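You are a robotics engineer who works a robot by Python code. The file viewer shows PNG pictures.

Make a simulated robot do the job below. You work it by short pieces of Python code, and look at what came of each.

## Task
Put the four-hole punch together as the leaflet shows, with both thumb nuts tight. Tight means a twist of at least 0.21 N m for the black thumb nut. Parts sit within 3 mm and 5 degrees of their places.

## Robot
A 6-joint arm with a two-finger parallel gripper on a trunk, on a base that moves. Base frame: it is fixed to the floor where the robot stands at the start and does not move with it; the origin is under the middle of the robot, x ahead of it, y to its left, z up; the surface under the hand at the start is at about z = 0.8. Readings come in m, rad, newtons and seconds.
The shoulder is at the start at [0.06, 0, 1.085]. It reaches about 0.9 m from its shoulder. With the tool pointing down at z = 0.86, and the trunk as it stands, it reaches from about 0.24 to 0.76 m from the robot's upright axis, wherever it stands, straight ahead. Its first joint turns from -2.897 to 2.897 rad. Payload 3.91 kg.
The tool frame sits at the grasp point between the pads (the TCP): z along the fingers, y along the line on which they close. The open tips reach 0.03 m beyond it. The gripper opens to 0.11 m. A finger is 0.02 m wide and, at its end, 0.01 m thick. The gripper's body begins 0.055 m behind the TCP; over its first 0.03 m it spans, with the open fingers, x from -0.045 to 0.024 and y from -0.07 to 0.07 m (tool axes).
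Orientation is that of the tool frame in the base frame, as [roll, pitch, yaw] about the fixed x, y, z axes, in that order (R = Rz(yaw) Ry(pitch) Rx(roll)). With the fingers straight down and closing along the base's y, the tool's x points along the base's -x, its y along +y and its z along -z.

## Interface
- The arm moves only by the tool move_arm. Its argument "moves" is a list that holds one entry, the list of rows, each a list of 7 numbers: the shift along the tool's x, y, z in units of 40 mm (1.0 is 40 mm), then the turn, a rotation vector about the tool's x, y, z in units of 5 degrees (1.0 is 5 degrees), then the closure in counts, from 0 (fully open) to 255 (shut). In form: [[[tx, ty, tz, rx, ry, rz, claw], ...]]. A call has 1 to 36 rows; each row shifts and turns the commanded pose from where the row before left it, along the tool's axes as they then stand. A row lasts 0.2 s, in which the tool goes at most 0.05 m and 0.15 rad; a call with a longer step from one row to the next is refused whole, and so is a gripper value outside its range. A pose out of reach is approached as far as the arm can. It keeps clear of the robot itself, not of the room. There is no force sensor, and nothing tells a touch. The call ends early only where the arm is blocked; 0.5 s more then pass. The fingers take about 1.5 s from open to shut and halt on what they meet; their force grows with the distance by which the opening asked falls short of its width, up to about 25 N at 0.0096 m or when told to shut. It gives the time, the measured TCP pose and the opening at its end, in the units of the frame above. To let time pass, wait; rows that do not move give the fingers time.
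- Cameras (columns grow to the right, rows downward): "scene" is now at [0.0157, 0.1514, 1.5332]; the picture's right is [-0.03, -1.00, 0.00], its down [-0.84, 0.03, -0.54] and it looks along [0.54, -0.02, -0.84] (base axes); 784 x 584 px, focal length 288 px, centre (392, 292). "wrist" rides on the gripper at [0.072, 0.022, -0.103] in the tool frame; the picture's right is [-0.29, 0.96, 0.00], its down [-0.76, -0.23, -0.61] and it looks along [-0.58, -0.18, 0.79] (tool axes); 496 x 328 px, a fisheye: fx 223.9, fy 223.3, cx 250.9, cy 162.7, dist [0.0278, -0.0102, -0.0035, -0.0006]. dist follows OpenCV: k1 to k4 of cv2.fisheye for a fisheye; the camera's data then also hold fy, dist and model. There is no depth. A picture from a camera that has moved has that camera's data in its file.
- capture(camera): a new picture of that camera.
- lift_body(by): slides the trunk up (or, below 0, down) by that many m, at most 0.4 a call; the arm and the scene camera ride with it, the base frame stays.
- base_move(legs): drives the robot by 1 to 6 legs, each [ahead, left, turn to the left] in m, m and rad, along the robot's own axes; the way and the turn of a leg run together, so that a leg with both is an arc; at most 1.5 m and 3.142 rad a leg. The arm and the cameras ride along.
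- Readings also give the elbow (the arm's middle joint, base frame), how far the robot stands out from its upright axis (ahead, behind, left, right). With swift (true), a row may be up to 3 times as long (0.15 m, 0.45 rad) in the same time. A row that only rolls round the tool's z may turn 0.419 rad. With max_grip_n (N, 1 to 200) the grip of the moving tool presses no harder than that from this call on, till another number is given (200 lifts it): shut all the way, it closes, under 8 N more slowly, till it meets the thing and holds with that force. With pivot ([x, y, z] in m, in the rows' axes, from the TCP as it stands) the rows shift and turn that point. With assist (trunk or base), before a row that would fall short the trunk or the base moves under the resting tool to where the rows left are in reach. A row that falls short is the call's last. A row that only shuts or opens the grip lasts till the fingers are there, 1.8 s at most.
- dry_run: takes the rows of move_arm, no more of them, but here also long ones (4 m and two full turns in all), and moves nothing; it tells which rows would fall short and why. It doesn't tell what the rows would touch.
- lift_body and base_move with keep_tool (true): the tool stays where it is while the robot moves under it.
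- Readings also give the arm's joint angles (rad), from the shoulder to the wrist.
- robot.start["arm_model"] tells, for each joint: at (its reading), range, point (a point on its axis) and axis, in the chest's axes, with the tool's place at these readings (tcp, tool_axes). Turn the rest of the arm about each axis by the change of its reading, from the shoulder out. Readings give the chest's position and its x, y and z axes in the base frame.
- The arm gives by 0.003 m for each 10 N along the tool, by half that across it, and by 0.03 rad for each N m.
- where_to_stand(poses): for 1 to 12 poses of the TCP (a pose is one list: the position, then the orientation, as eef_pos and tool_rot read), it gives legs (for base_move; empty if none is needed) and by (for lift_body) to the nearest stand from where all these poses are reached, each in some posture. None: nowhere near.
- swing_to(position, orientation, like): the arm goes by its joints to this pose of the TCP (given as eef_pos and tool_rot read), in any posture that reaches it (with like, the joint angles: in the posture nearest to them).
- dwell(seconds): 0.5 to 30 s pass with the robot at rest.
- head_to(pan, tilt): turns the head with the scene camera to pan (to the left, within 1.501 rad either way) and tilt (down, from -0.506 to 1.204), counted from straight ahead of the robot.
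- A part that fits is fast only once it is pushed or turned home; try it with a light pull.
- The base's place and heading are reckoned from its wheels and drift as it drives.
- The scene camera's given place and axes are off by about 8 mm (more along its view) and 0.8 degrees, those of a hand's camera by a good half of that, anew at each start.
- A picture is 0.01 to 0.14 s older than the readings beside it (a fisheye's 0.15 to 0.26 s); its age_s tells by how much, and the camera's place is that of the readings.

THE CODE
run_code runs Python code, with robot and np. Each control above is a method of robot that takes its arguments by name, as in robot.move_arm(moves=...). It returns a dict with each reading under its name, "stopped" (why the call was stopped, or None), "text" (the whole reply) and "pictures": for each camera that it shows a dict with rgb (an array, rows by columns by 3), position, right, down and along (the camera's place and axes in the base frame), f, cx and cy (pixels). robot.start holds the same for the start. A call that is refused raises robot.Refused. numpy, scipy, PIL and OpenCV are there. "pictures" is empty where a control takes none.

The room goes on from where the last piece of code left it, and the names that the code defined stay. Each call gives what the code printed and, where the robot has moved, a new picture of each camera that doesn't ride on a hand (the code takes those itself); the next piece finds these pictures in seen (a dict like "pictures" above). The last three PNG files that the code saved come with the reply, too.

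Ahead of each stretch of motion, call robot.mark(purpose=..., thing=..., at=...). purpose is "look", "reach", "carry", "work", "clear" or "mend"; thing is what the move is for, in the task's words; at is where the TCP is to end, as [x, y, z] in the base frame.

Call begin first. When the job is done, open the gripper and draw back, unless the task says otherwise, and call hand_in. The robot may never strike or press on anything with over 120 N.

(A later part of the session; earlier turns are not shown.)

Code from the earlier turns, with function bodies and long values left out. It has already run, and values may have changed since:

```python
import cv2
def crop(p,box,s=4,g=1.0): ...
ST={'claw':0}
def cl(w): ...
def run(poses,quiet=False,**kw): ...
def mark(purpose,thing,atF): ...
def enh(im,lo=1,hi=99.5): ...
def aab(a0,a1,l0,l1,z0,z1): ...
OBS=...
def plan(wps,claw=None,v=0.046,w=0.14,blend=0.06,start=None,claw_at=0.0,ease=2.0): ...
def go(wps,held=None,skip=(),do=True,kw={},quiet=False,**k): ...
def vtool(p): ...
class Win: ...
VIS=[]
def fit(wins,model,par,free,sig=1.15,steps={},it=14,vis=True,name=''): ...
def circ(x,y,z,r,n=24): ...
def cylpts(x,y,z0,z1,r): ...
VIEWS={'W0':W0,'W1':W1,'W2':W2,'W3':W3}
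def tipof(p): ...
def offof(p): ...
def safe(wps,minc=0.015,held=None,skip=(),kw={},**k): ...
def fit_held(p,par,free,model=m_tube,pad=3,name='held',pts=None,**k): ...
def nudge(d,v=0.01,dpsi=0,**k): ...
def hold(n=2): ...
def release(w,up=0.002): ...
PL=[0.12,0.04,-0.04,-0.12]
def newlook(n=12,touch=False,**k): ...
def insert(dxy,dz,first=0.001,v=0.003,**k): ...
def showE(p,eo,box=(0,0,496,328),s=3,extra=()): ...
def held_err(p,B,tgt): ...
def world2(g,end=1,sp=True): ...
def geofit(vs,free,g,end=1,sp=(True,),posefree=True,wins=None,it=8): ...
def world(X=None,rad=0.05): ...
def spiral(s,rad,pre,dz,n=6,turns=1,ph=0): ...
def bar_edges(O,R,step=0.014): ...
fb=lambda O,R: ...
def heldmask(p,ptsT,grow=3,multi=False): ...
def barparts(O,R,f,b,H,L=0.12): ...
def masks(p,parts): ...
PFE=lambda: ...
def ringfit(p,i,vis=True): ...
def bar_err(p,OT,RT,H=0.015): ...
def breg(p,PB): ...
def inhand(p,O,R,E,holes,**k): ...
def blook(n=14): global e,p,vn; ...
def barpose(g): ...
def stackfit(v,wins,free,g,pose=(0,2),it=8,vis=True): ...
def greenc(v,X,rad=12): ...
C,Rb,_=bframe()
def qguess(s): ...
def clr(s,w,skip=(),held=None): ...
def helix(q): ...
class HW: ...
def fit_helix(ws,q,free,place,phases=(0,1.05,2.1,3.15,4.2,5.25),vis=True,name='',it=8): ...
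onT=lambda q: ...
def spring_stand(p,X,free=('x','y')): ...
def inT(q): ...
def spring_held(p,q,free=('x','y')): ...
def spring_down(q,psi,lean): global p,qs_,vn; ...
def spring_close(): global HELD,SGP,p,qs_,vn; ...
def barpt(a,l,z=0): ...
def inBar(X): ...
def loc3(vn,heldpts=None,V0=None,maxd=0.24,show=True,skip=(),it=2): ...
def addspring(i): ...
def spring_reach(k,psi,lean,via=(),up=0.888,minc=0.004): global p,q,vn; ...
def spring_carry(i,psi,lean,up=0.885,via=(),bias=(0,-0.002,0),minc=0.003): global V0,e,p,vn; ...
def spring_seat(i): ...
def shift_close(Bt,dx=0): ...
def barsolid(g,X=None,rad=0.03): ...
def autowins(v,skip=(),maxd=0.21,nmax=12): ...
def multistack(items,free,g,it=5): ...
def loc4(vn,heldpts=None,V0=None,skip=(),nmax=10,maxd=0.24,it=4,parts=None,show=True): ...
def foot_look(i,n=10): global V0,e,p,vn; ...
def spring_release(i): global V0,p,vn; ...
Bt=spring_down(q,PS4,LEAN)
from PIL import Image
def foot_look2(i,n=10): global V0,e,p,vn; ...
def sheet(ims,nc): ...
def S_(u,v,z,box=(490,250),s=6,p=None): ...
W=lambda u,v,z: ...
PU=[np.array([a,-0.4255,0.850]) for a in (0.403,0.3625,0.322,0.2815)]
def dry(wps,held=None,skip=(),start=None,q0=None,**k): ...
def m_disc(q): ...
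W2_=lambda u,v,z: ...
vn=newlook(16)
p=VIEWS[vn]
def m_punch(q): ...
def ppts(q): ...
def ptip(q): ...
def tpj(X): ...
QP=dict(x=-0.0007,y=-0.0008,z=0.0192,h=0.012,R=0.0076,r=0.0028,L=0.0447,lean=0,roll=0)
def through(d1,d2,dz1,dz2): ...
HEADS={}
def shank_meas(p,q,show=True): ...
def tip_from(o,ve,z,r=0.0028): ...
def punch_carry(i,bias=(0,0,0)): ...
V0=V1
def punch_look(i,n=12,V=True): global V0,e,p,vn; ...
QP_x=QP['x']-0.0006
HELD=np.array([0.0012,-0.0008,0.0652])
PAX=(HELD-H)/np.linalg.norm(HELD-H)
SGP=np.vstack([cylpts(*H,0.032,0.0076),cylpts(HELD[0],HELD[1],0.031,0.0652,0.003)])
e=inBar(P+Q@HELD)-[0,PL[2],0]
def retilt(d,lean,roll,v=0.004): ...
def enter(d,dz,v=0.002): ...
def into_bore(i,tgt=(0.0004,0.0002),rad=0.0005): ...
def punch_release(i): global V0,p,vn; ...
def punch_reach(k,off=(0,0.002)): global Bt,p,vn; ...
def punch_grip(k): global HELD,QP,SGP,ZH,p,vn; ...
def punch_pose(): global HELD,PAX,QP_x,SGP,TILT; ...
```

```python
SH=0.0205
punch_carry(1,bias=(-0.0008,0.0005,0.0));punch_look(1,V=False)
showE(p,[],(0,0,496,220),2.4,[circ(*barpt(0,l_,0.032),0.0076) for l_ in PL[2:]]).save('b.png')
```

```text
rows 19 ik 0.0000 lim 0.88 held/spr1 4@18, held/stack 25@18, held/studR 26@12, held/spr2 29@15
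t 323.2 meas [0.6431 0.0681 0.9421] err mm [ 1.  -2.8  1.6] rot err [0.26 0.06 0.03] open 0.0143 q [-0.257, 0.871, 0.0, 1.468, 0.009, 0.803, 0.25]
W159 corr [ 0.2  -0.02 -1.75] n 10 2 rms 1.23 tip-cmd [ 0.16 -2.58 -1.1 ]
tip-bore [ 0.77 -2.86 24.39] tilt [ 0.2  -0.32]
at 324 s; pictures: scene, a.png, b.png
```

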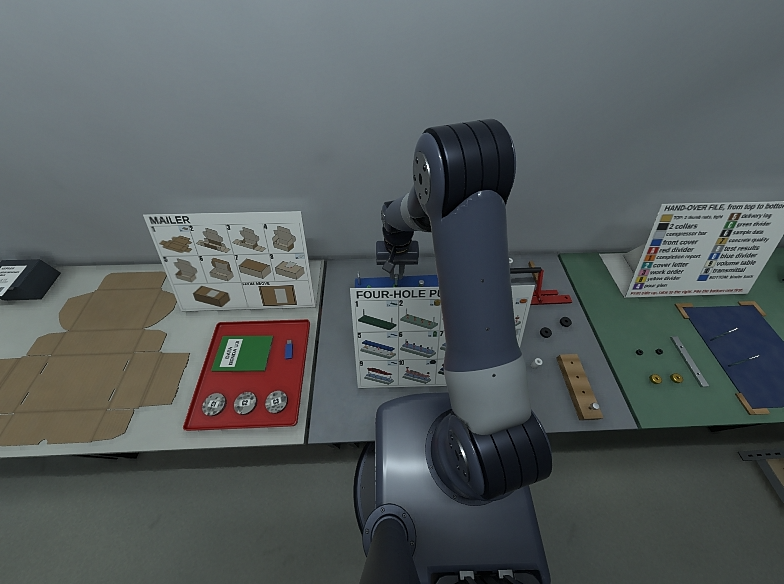

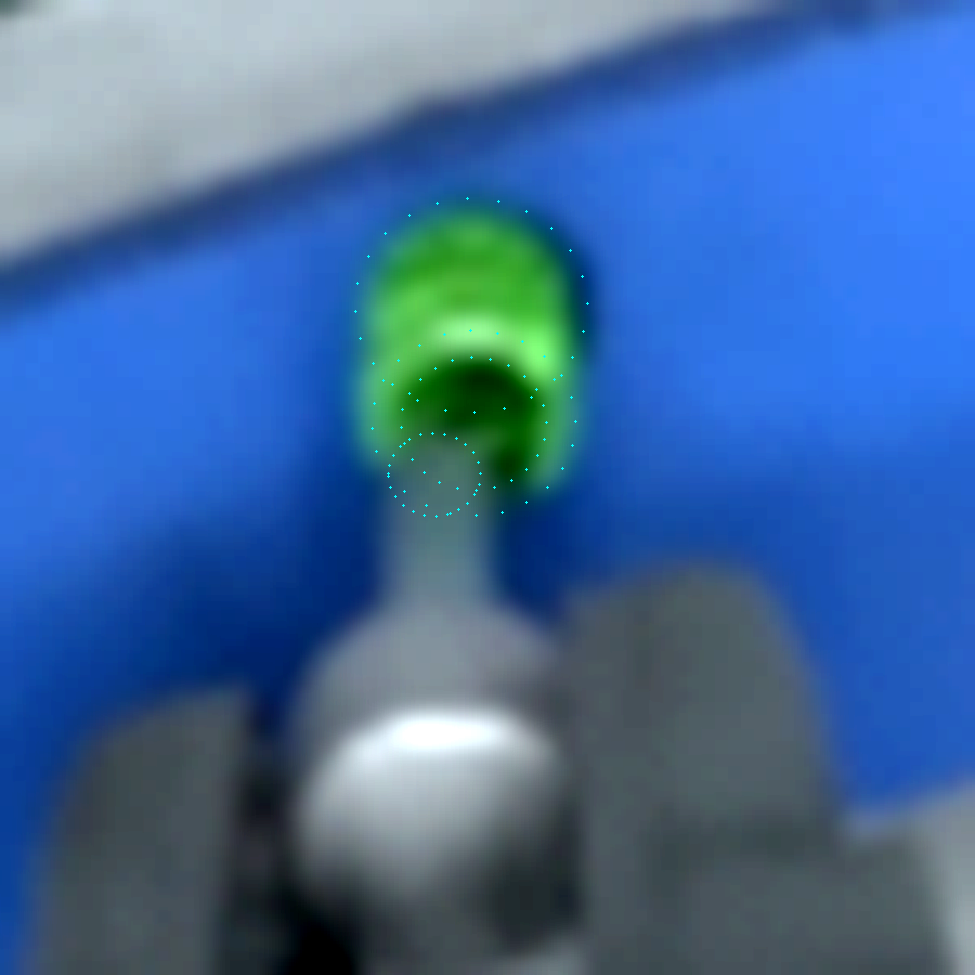

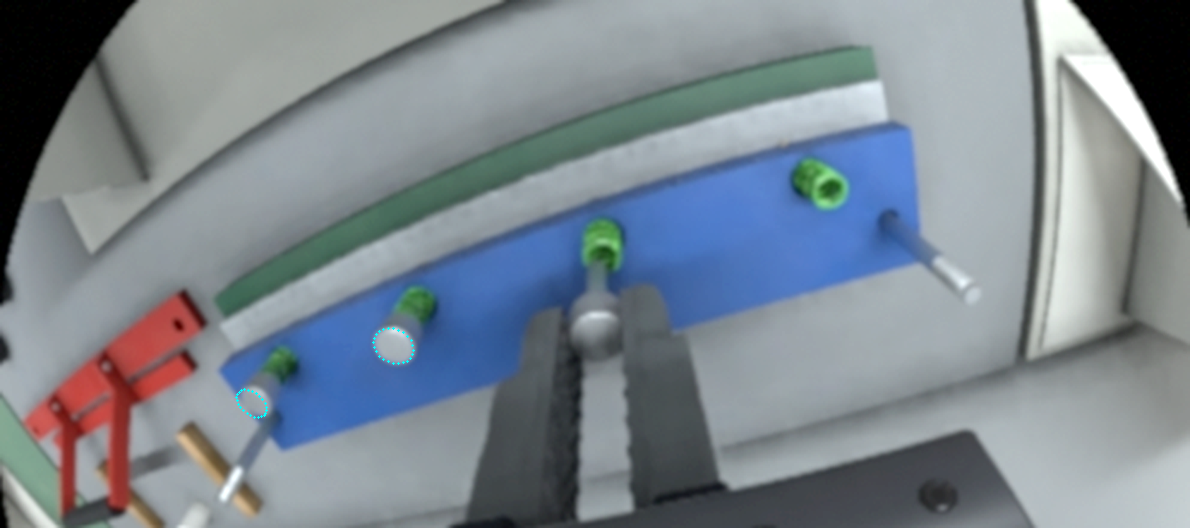

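```python
nudge(Rb@[-0.0002-e[0],-0.0003-e[1],0.0232-e[2]],v=0.005,quiet=True);run(hold(1),quiet=True);punch_look(1)
```

```text
W160 corr [-1.49  0.26 -3.01] n 10 2 rms 1.20 tip-cmd [-0.74 -1.23 -1.16]
tip-bore [-1.03  1.07 23.15] tilt [ 0.19 -0.37]
at 325 s; pictures: scene, a.png
```

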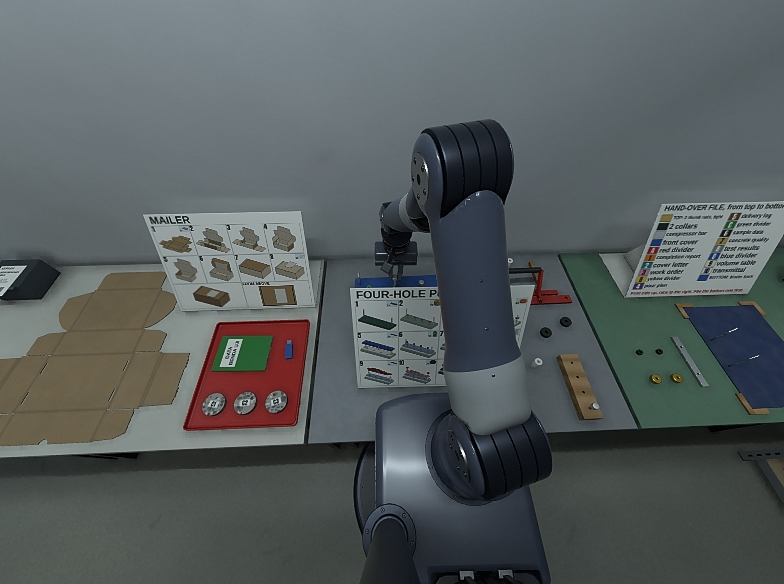

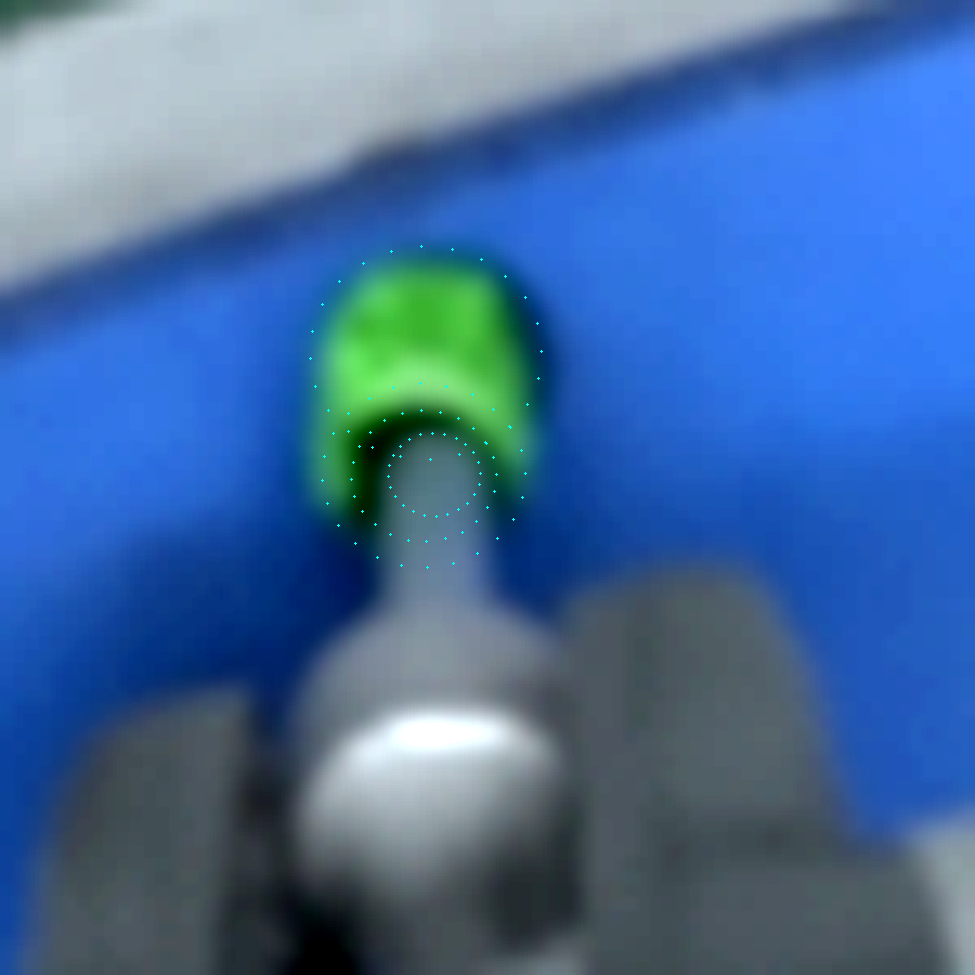

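```python
enter((0.0007,-0.0011),0.0062);punch_look(1)
def to_floor(i,tgt=(0,0.0004)):
    d=np.array([tgt[0]-e[0],tgt[1]-e[1]])*0.8
    s=ST['s'].copy();s[:3]+=Rb@[d[0],d[1],-e[2]];go([s],v=0.005,quiet=True,ease=0);run(hold(1),quiet=True);punch_look(i)
if e[2]<0.0185: to_floor(1)
```

```text
W161 corr [-0.59  1.16 -1.42] n 10 3 rms 1.25 tip-cmd [-2.98  0.03  1.24]
tip-bore [-2.52  1.31 19.35] tilt [ 0.19 -0.4 ]
at 326 s; pictures: scene, a.png
```

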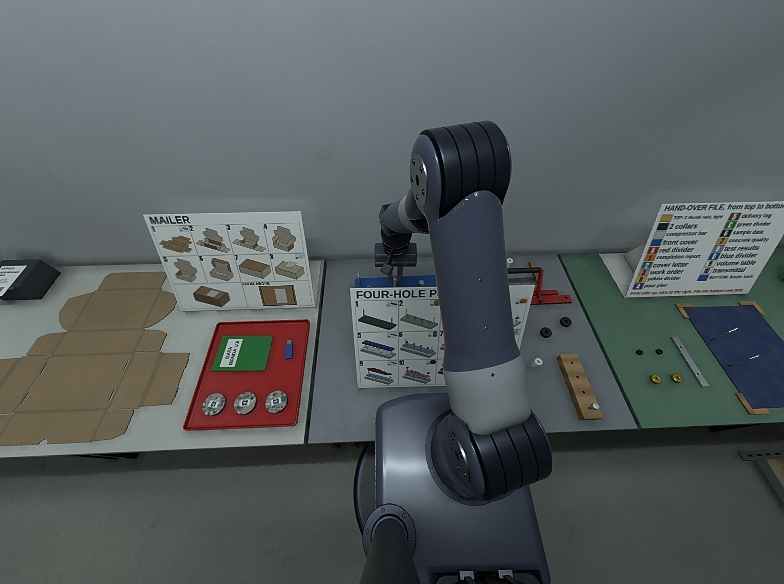

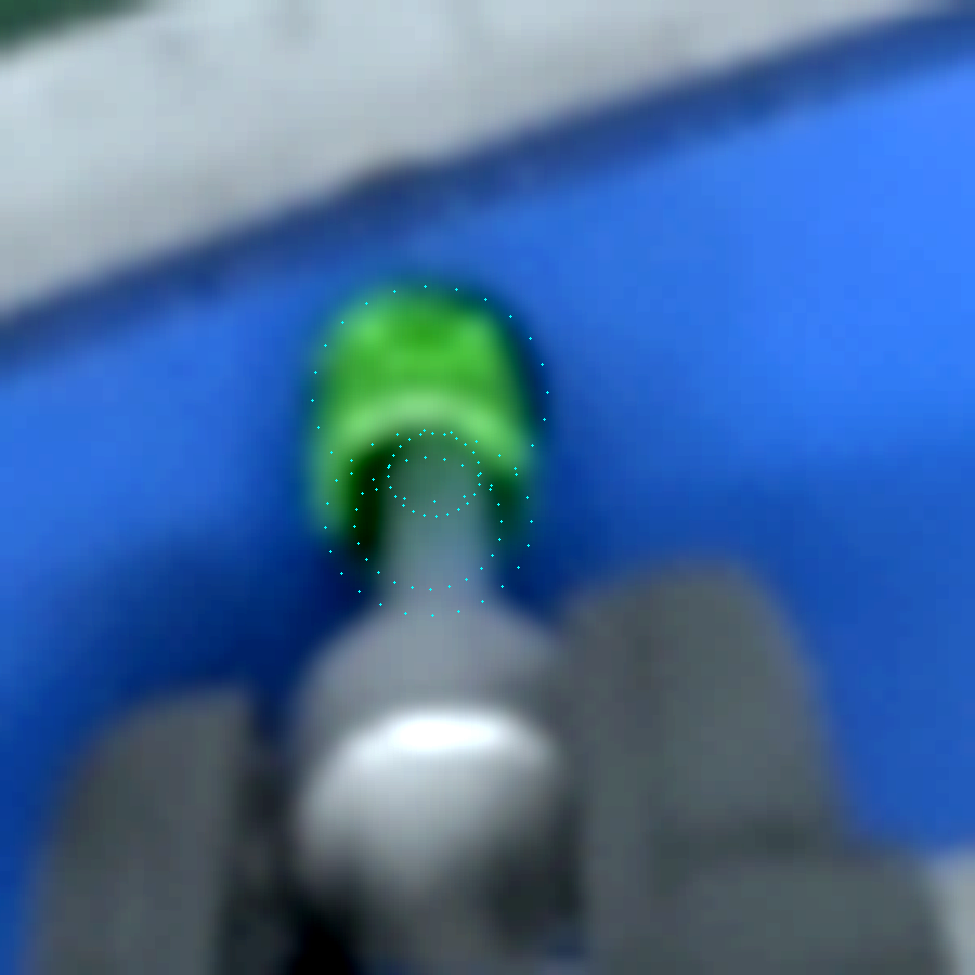

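```python
insert((Rb@[0.0021,-0.0011,0])[:2],0.0045,first=0.001,v=0.003);punch_look(1)
if e[2]<0.017 and np.hypot(*e[:2])<0.002: to_floor(1)
```

```text
W162 corr [-0.54 -0.56 -0.08] n 10 3 rms 1.30 tip-cmd [-2.46 -1.11  1.16]
tip-bore [ 0.11 -0.9  14.75] tilt [ 0.28 -0.29]
W163 corr [-1.24  0.02 -1.46] n 10 3 rms 1.39 tip-cmd [-1.75  0.01 -0.13]
tip-bore [ 0.78  1.15 -1.28] tilt [ 0.28 -0.42]
at 328 s; pictures: scene, a.png
```

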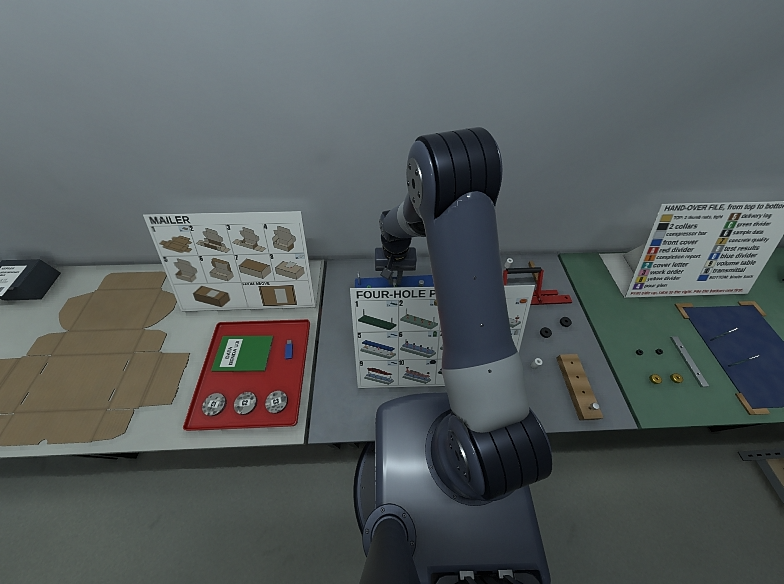

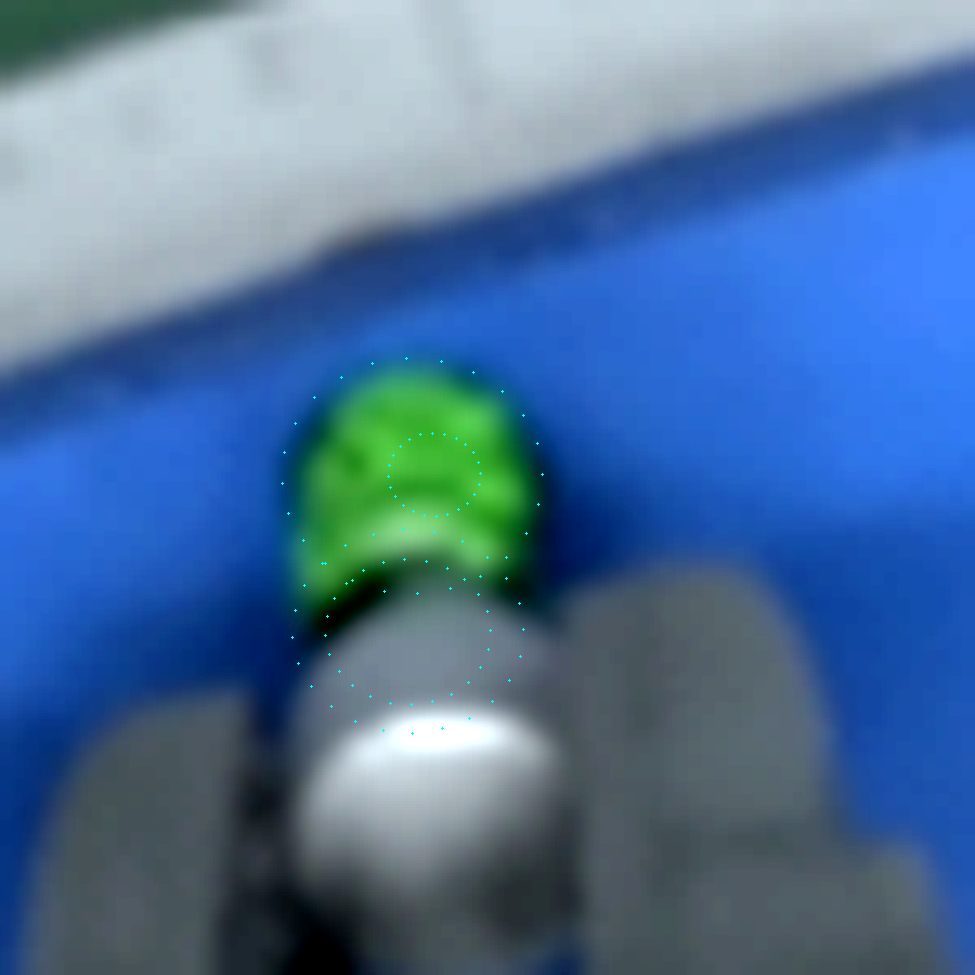

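```python
def into_bore(i,tgt=(0.0001,0.0002),rad=0.0005):
    s=ST['s'].copy();s[:3]+=Rb@[tgt[0]-e[0],tgt[1]-e[1],0];po=plan([s],ease=0)[0]
    po2,s2=spiral(s,rad,e[2]+0.0055,0.0018,turns=1);r=run(po+po2,quiet=True);ST['s']=s2;punch_look(i)
into_bore(1)
if e[2]<-0.0057:
    insert([0,0],e[2]+0.012,first=0.001,v=0.003);punch_look(1)
```

```text
W164 corr [-1.26  0.17 -0.42] n 10 4 rms 1.44 tip-cmd [-2.95 -0.78  1.73]
tip-bore [-1.13 -0.51 -5.44] tilt [ 0.29 -0.39]
at 330 s; pictures: scene, a.png
```

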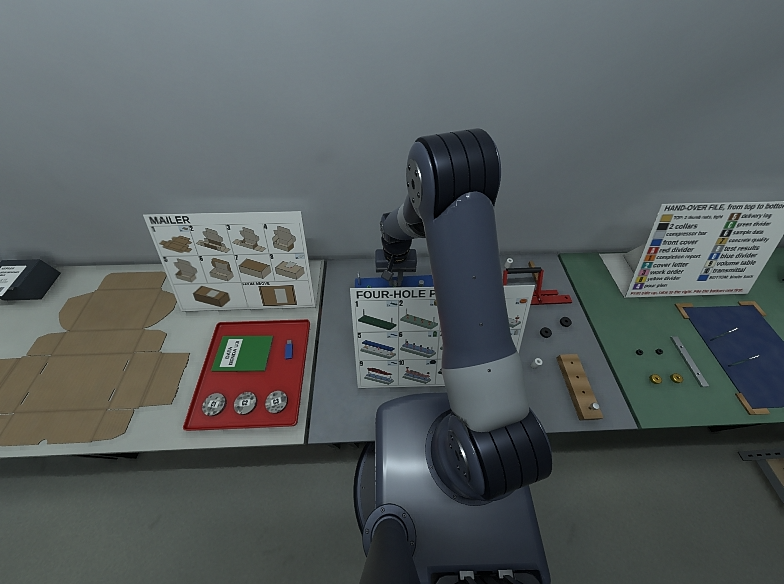

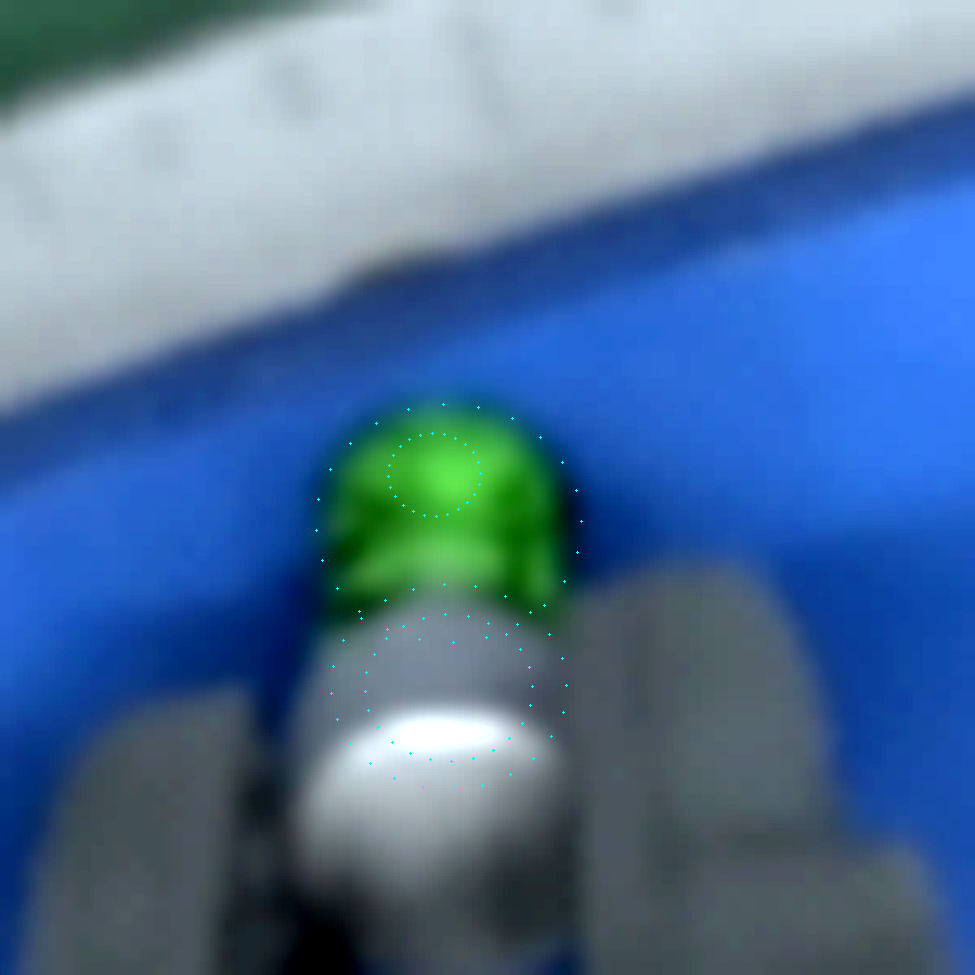

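```python
insert((Rb@[0.0004,0.0002,0])[:2],0.003,first=0.001,v=0.002);punch_look(1)
if e[2]<-0.0073:
    insert((Rb@[0.0004,0,0])[:2],e[2]+0.012,first=0.001,v=0.003);punch_release(1)
```

```text
W165 corr [-0.94  0.15 -1.11] n 10 4 rms 1.35 tip-cmd [-2.91 -1.29  1.19]
tip-bore [-0.74 -0.82 -8.98] tilt [ 0.25 -0.38]
W166 corr [-1.17  1.1  -1.69] n 10 4 rms 1.43 tip-cmd [-1.83 -0.21  1.42]
head x=0.6412 y=0.07087 rms 3.82
head top-bore [ 0.81  0.94 31.5 ]
at 333 s; pictures: scene, a.png, b.png
```

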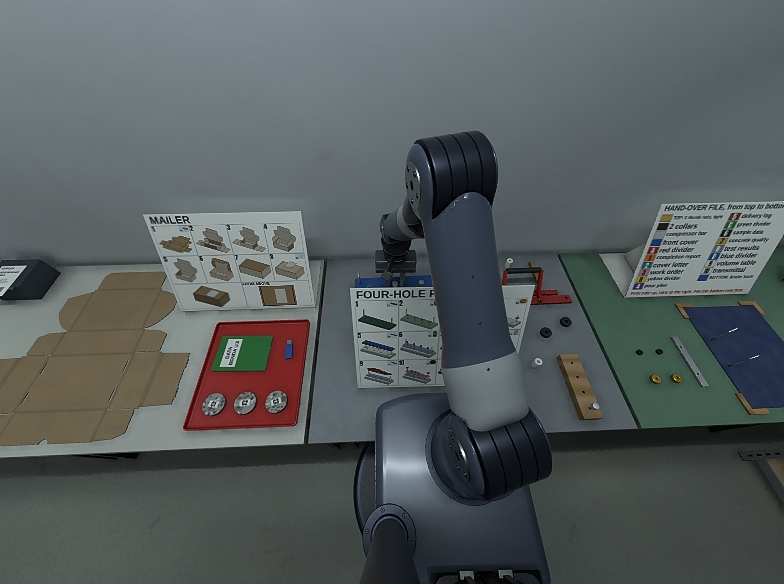

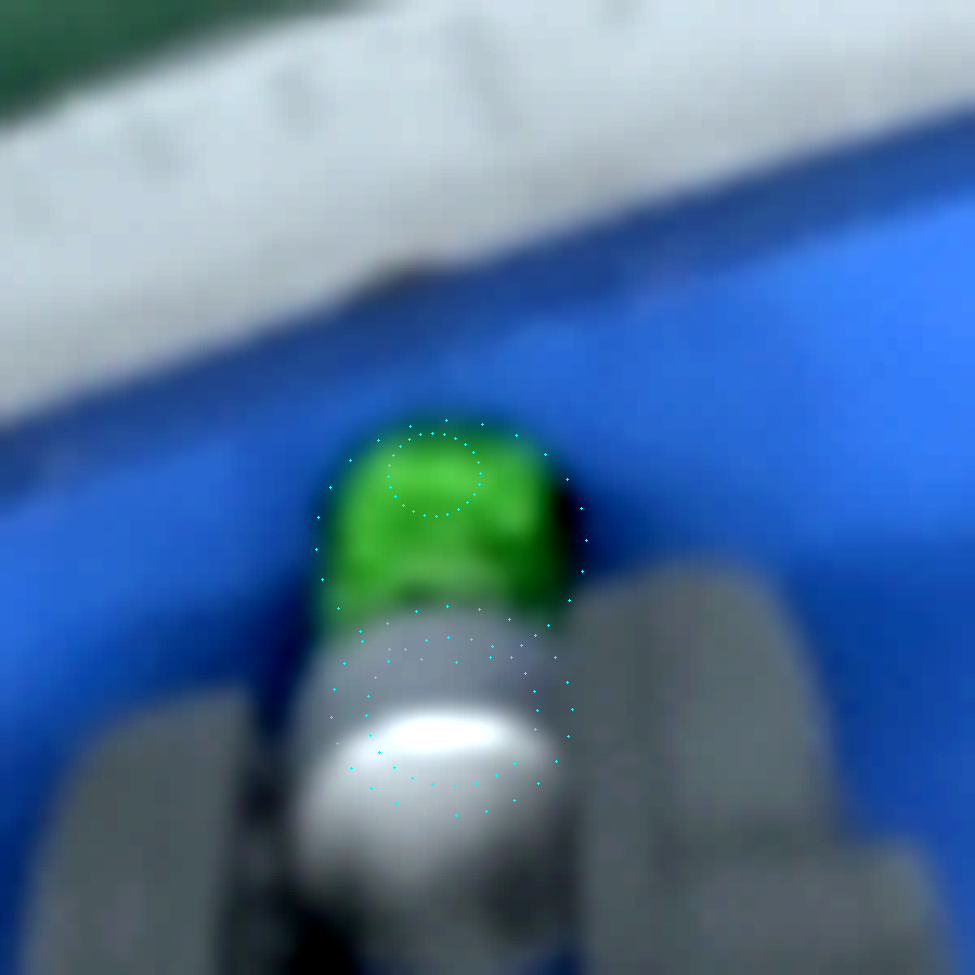

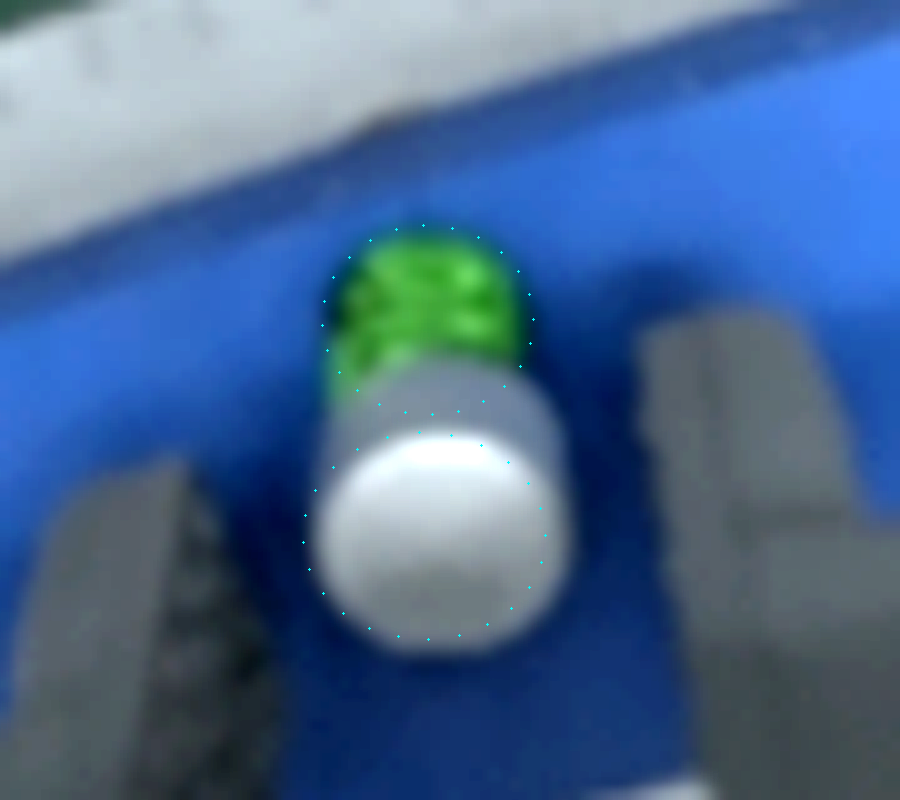

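```python
PU[3][:2]=[0.2828,-0.4228]
punch_reach(3)
```

```text
rows 21 ik 0.0000 lim 0.83 fing/pu3 6@20, fing/spr1 9@0, fing/rack 16@20, fing/studR 31@5
t 338.3 meas [ 0.2839 -0.4197  0.8692] err mm [ 1.1  1.1 -0.3] rot err [0.21 0.23 0.15] open 0.0323 q [1.285, 0.909, 0.0, 1.806, -0.005, 0.429, -1.283]
W167 [ 0.2841 -0.4203  0.8384] [ 0.0013  0.0005 -0.0011]
head x=0.2843 y=-0.4224 rms 2.70
head x=0.2842 y=-0.4224 rms 2.88
head top in tool [-0.08 -2.08 18.39]
at 339 s; pictures: scene, a.png
```

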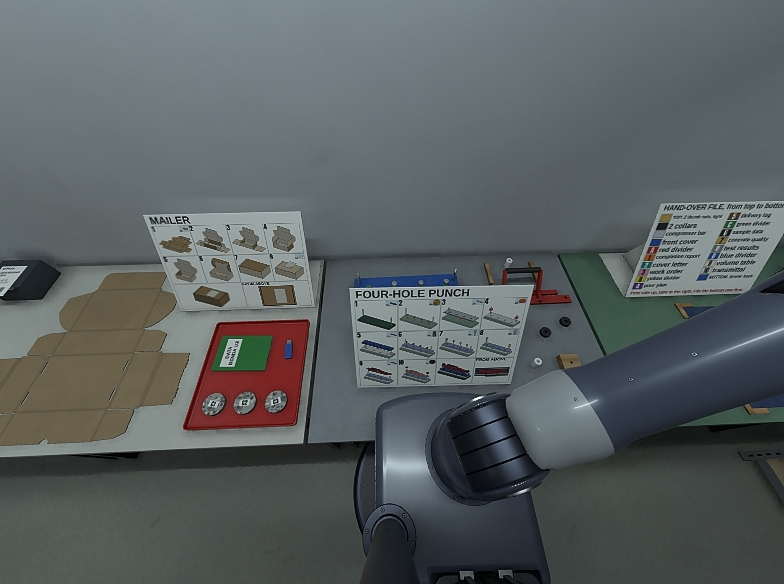

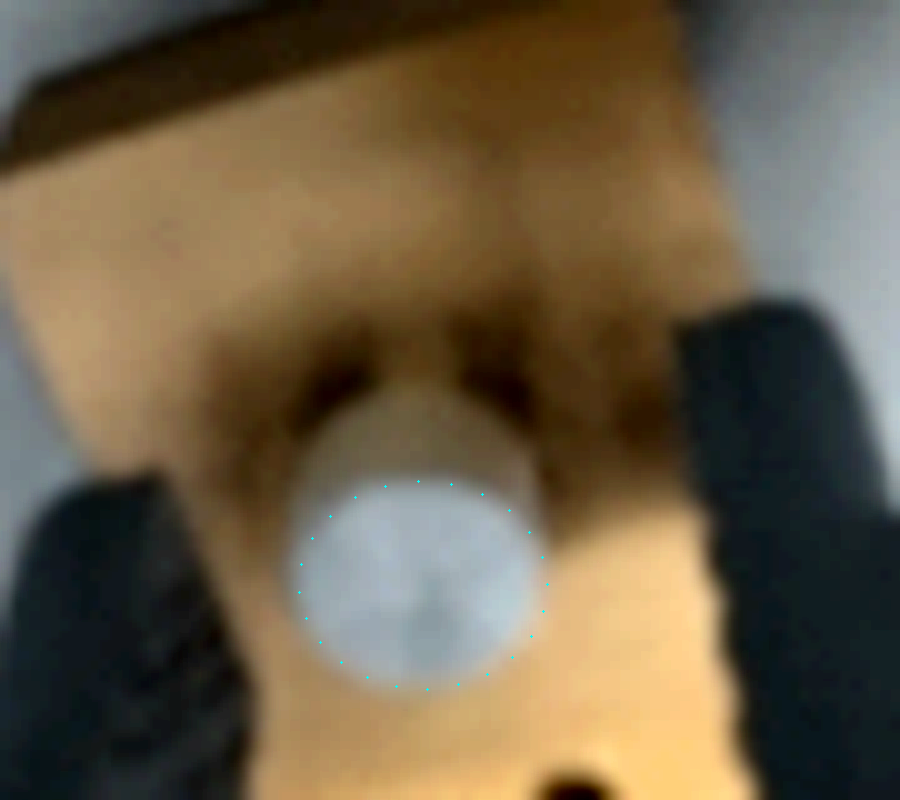

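```python
punch_grip(3)
```

```text
open 0.0146
held x=0.00040 y=-0.00085 rms 2.33
tip [ 0.02 -1.05 64.2 ] tilt [0.33 0.11]
at 341 s; pictures: scene, a.png
```

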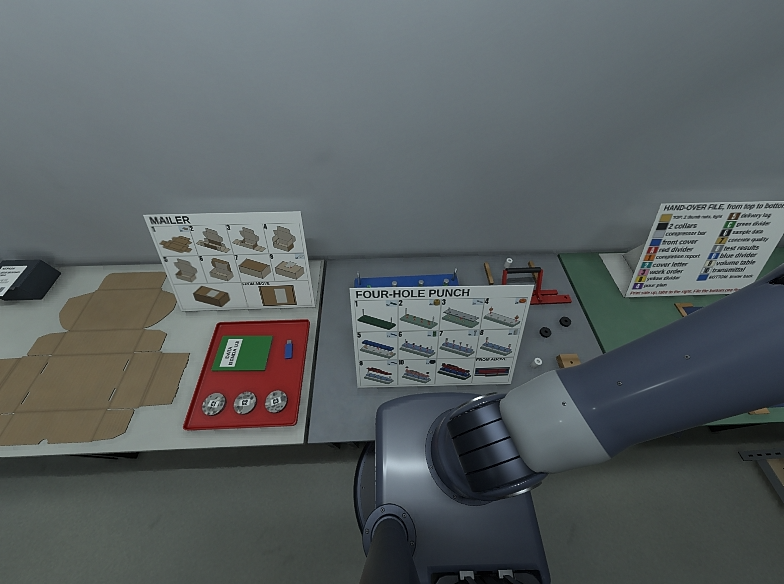

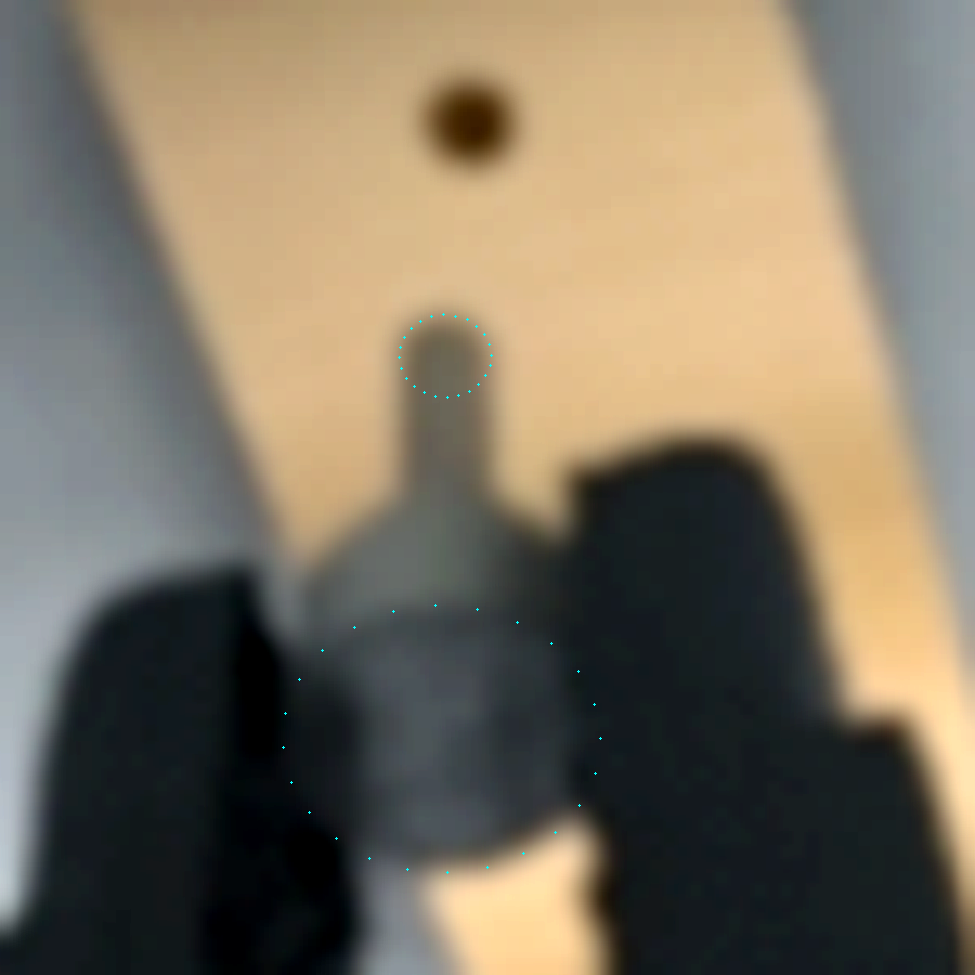

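```python
punch_carry(0,bias=(-0.0012,-0.0008,0.0));punch_look(0,V=False)
```

```text
rows 22 ik 0.0000 lim 0.84 held/spr0 4@21, fing/studL 12@21, held/stack 25@21, held/studL 25@21
t 346.9 meas [0.6373 0.1534 0.9447] err mm [-0.6  1.8  4.4] rot err [0.15 0.23 0.15] open 0.0146 q [-0.424, 0.909, 0.0, 1.375, 0.007, 0.859, 0.417]
W169 corr [-1.44 -0.52 -0.01] n 5 2 rms 1.25 tip-cmd [-2.27  2.02  3.55]
tip-bore [-1.02  3.02 29.05] tilt [0.07 0.06]
at 347 s; pictures: scene, a.png
```

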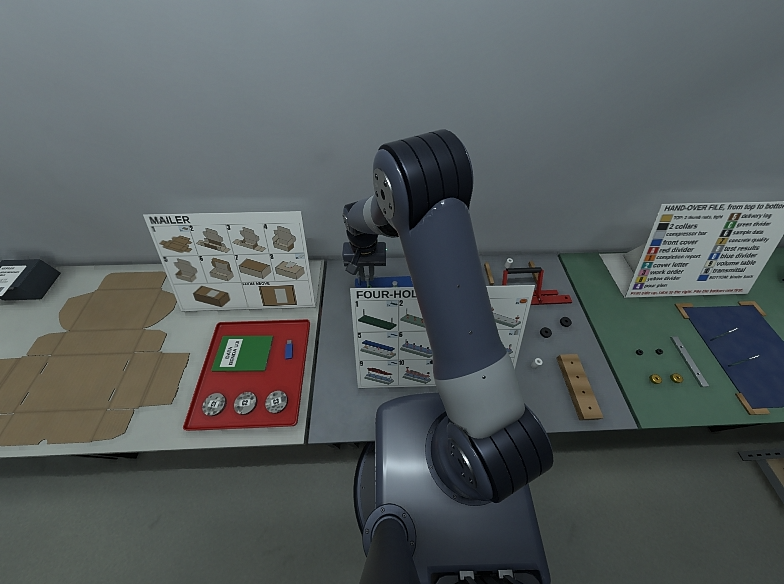

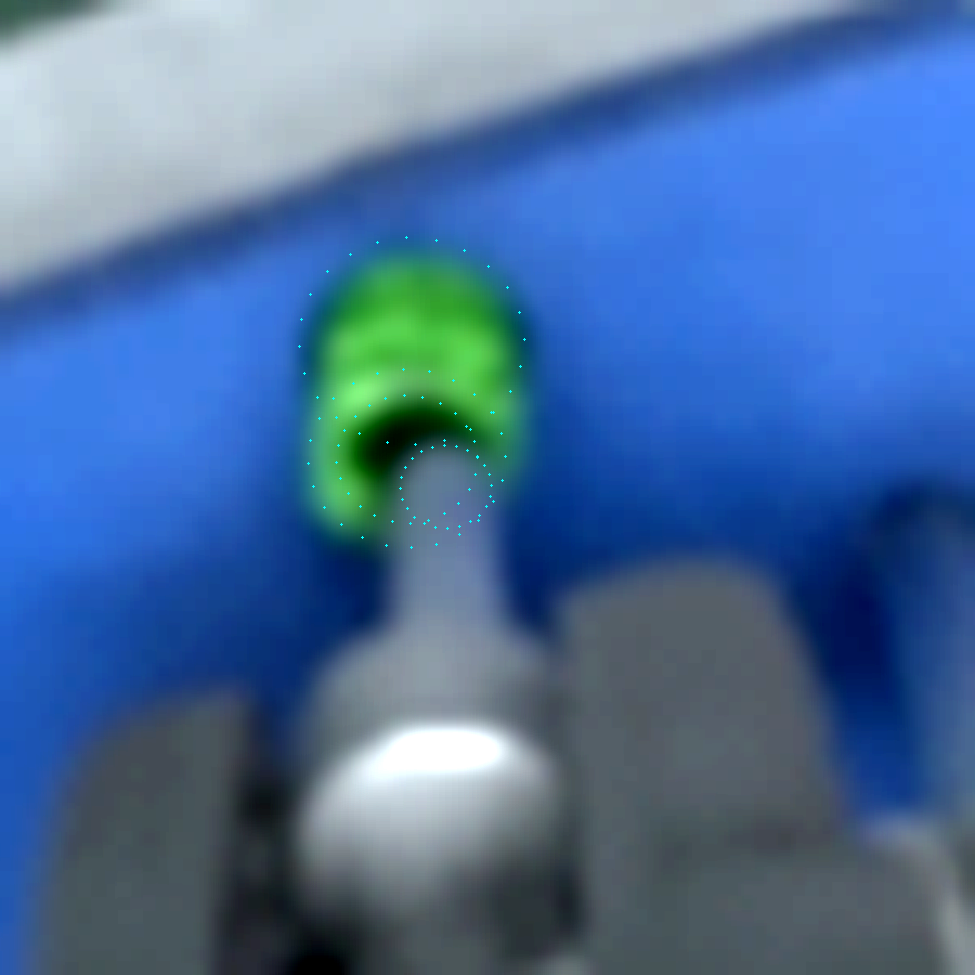

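```python
nudge(Rb@[0.0004-e[0],0.0004-e[1],0.0236-e[2]],v=0.004,quiet=True);run(hold(1),quiet=True);punch_look(0)
```

```text
W170 corr [-0.26 -0.04 -1.39] n 5 2 rms 1.29 tip-cmd [-0.48 -0.23  1.43]
tip-bore [ 2.05 -1.88 21.48] tilt [0.02 0.14]
at 348 s; pictures: scene, a.png
```

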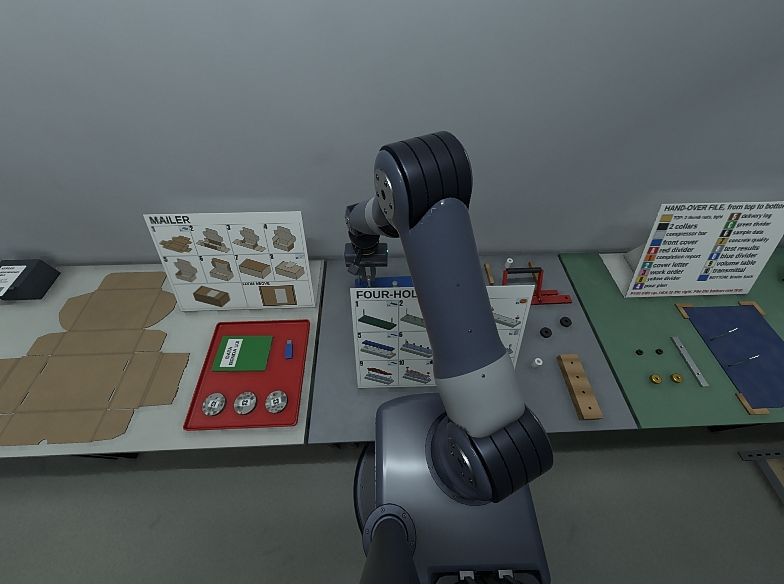

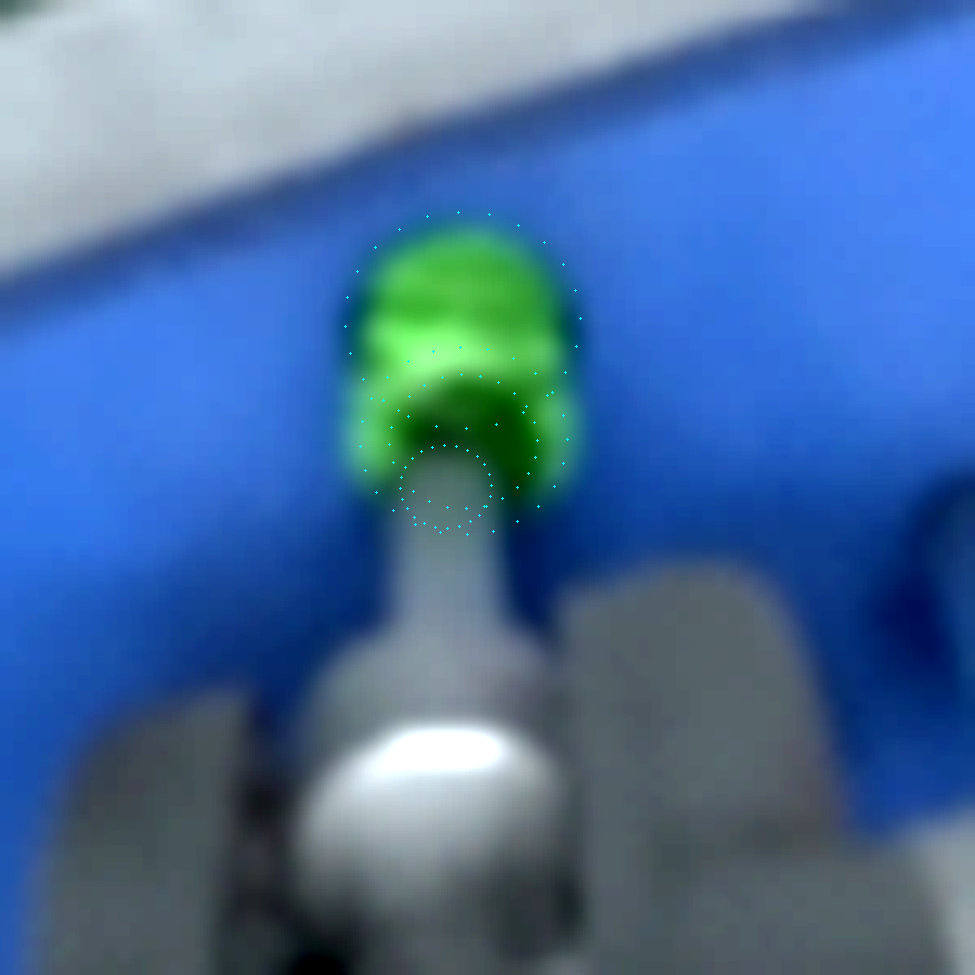

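```python
nudge(Rb@[-0.0016,0.0017,0.0012],v=0.004,quiet=True);run(hold(1),quiet=True);punch_look(0)
```

```text
W171 corr [-1.33 -0.86  0.27] n 5 2 rms 1.25 tip-cmd [-1.18 -1.09  2.2 ]
tip-bore [-0.25 -1.04 23.45] tilt [0.09 0.09]
at 349 s; pictures: scene, a.png
```

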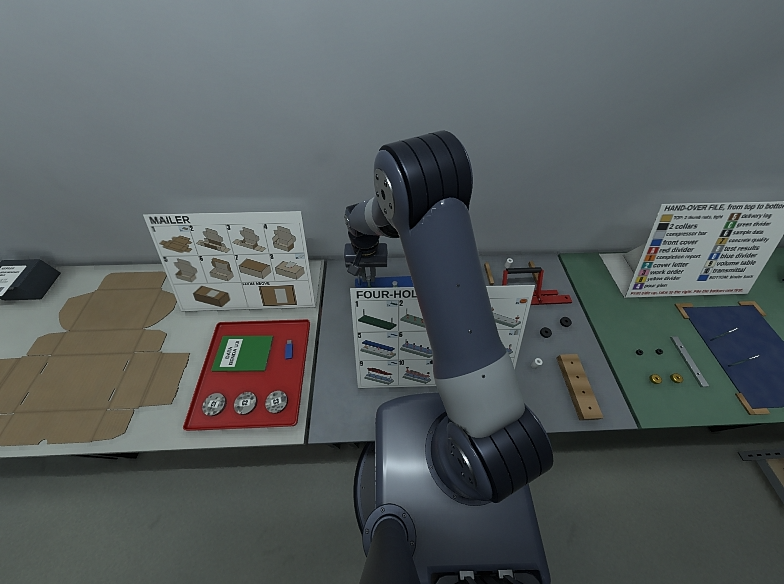

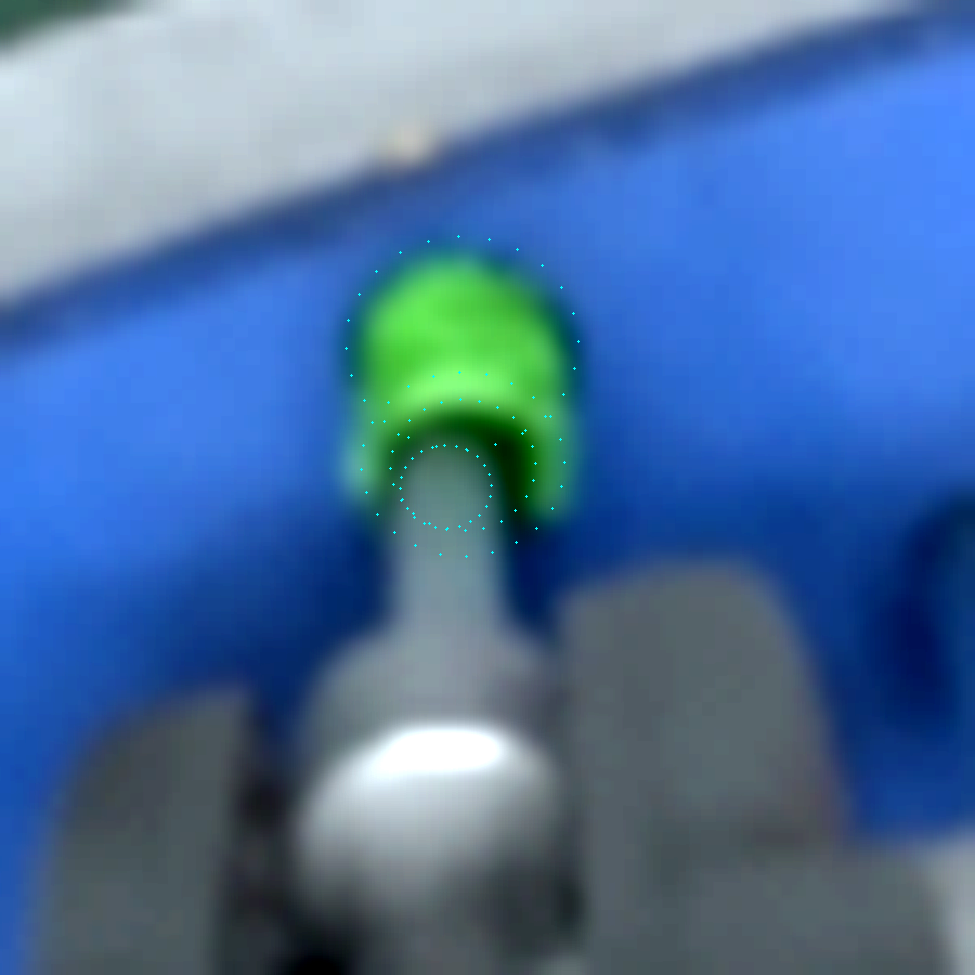

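```python
enter((0.0007,0.0006),0.0065);punch_look(0)
if e[2]<0.0188 and np.hypot(*e[:2])<0.002: to_floor(0,(0,0))
```

```text
W172 corr [-1.52 -0.15  0.82] n 5 2 rms 1.28 tip-cmd [-1.61 -0.72  3.09]
tip-bore [ 0.02 -0.06 17.84] tilt [0.05 0.08]
W173 corr [-0.46  0.5  -1.89] n 7 2 rms 1.38 tip-cmd [-2.24 -1.95  0.61]
tip-bore [-0.7  -1.22 -2.48] tilt [0.03 0.06]
at 353 s; pictures: scene, a.png
```

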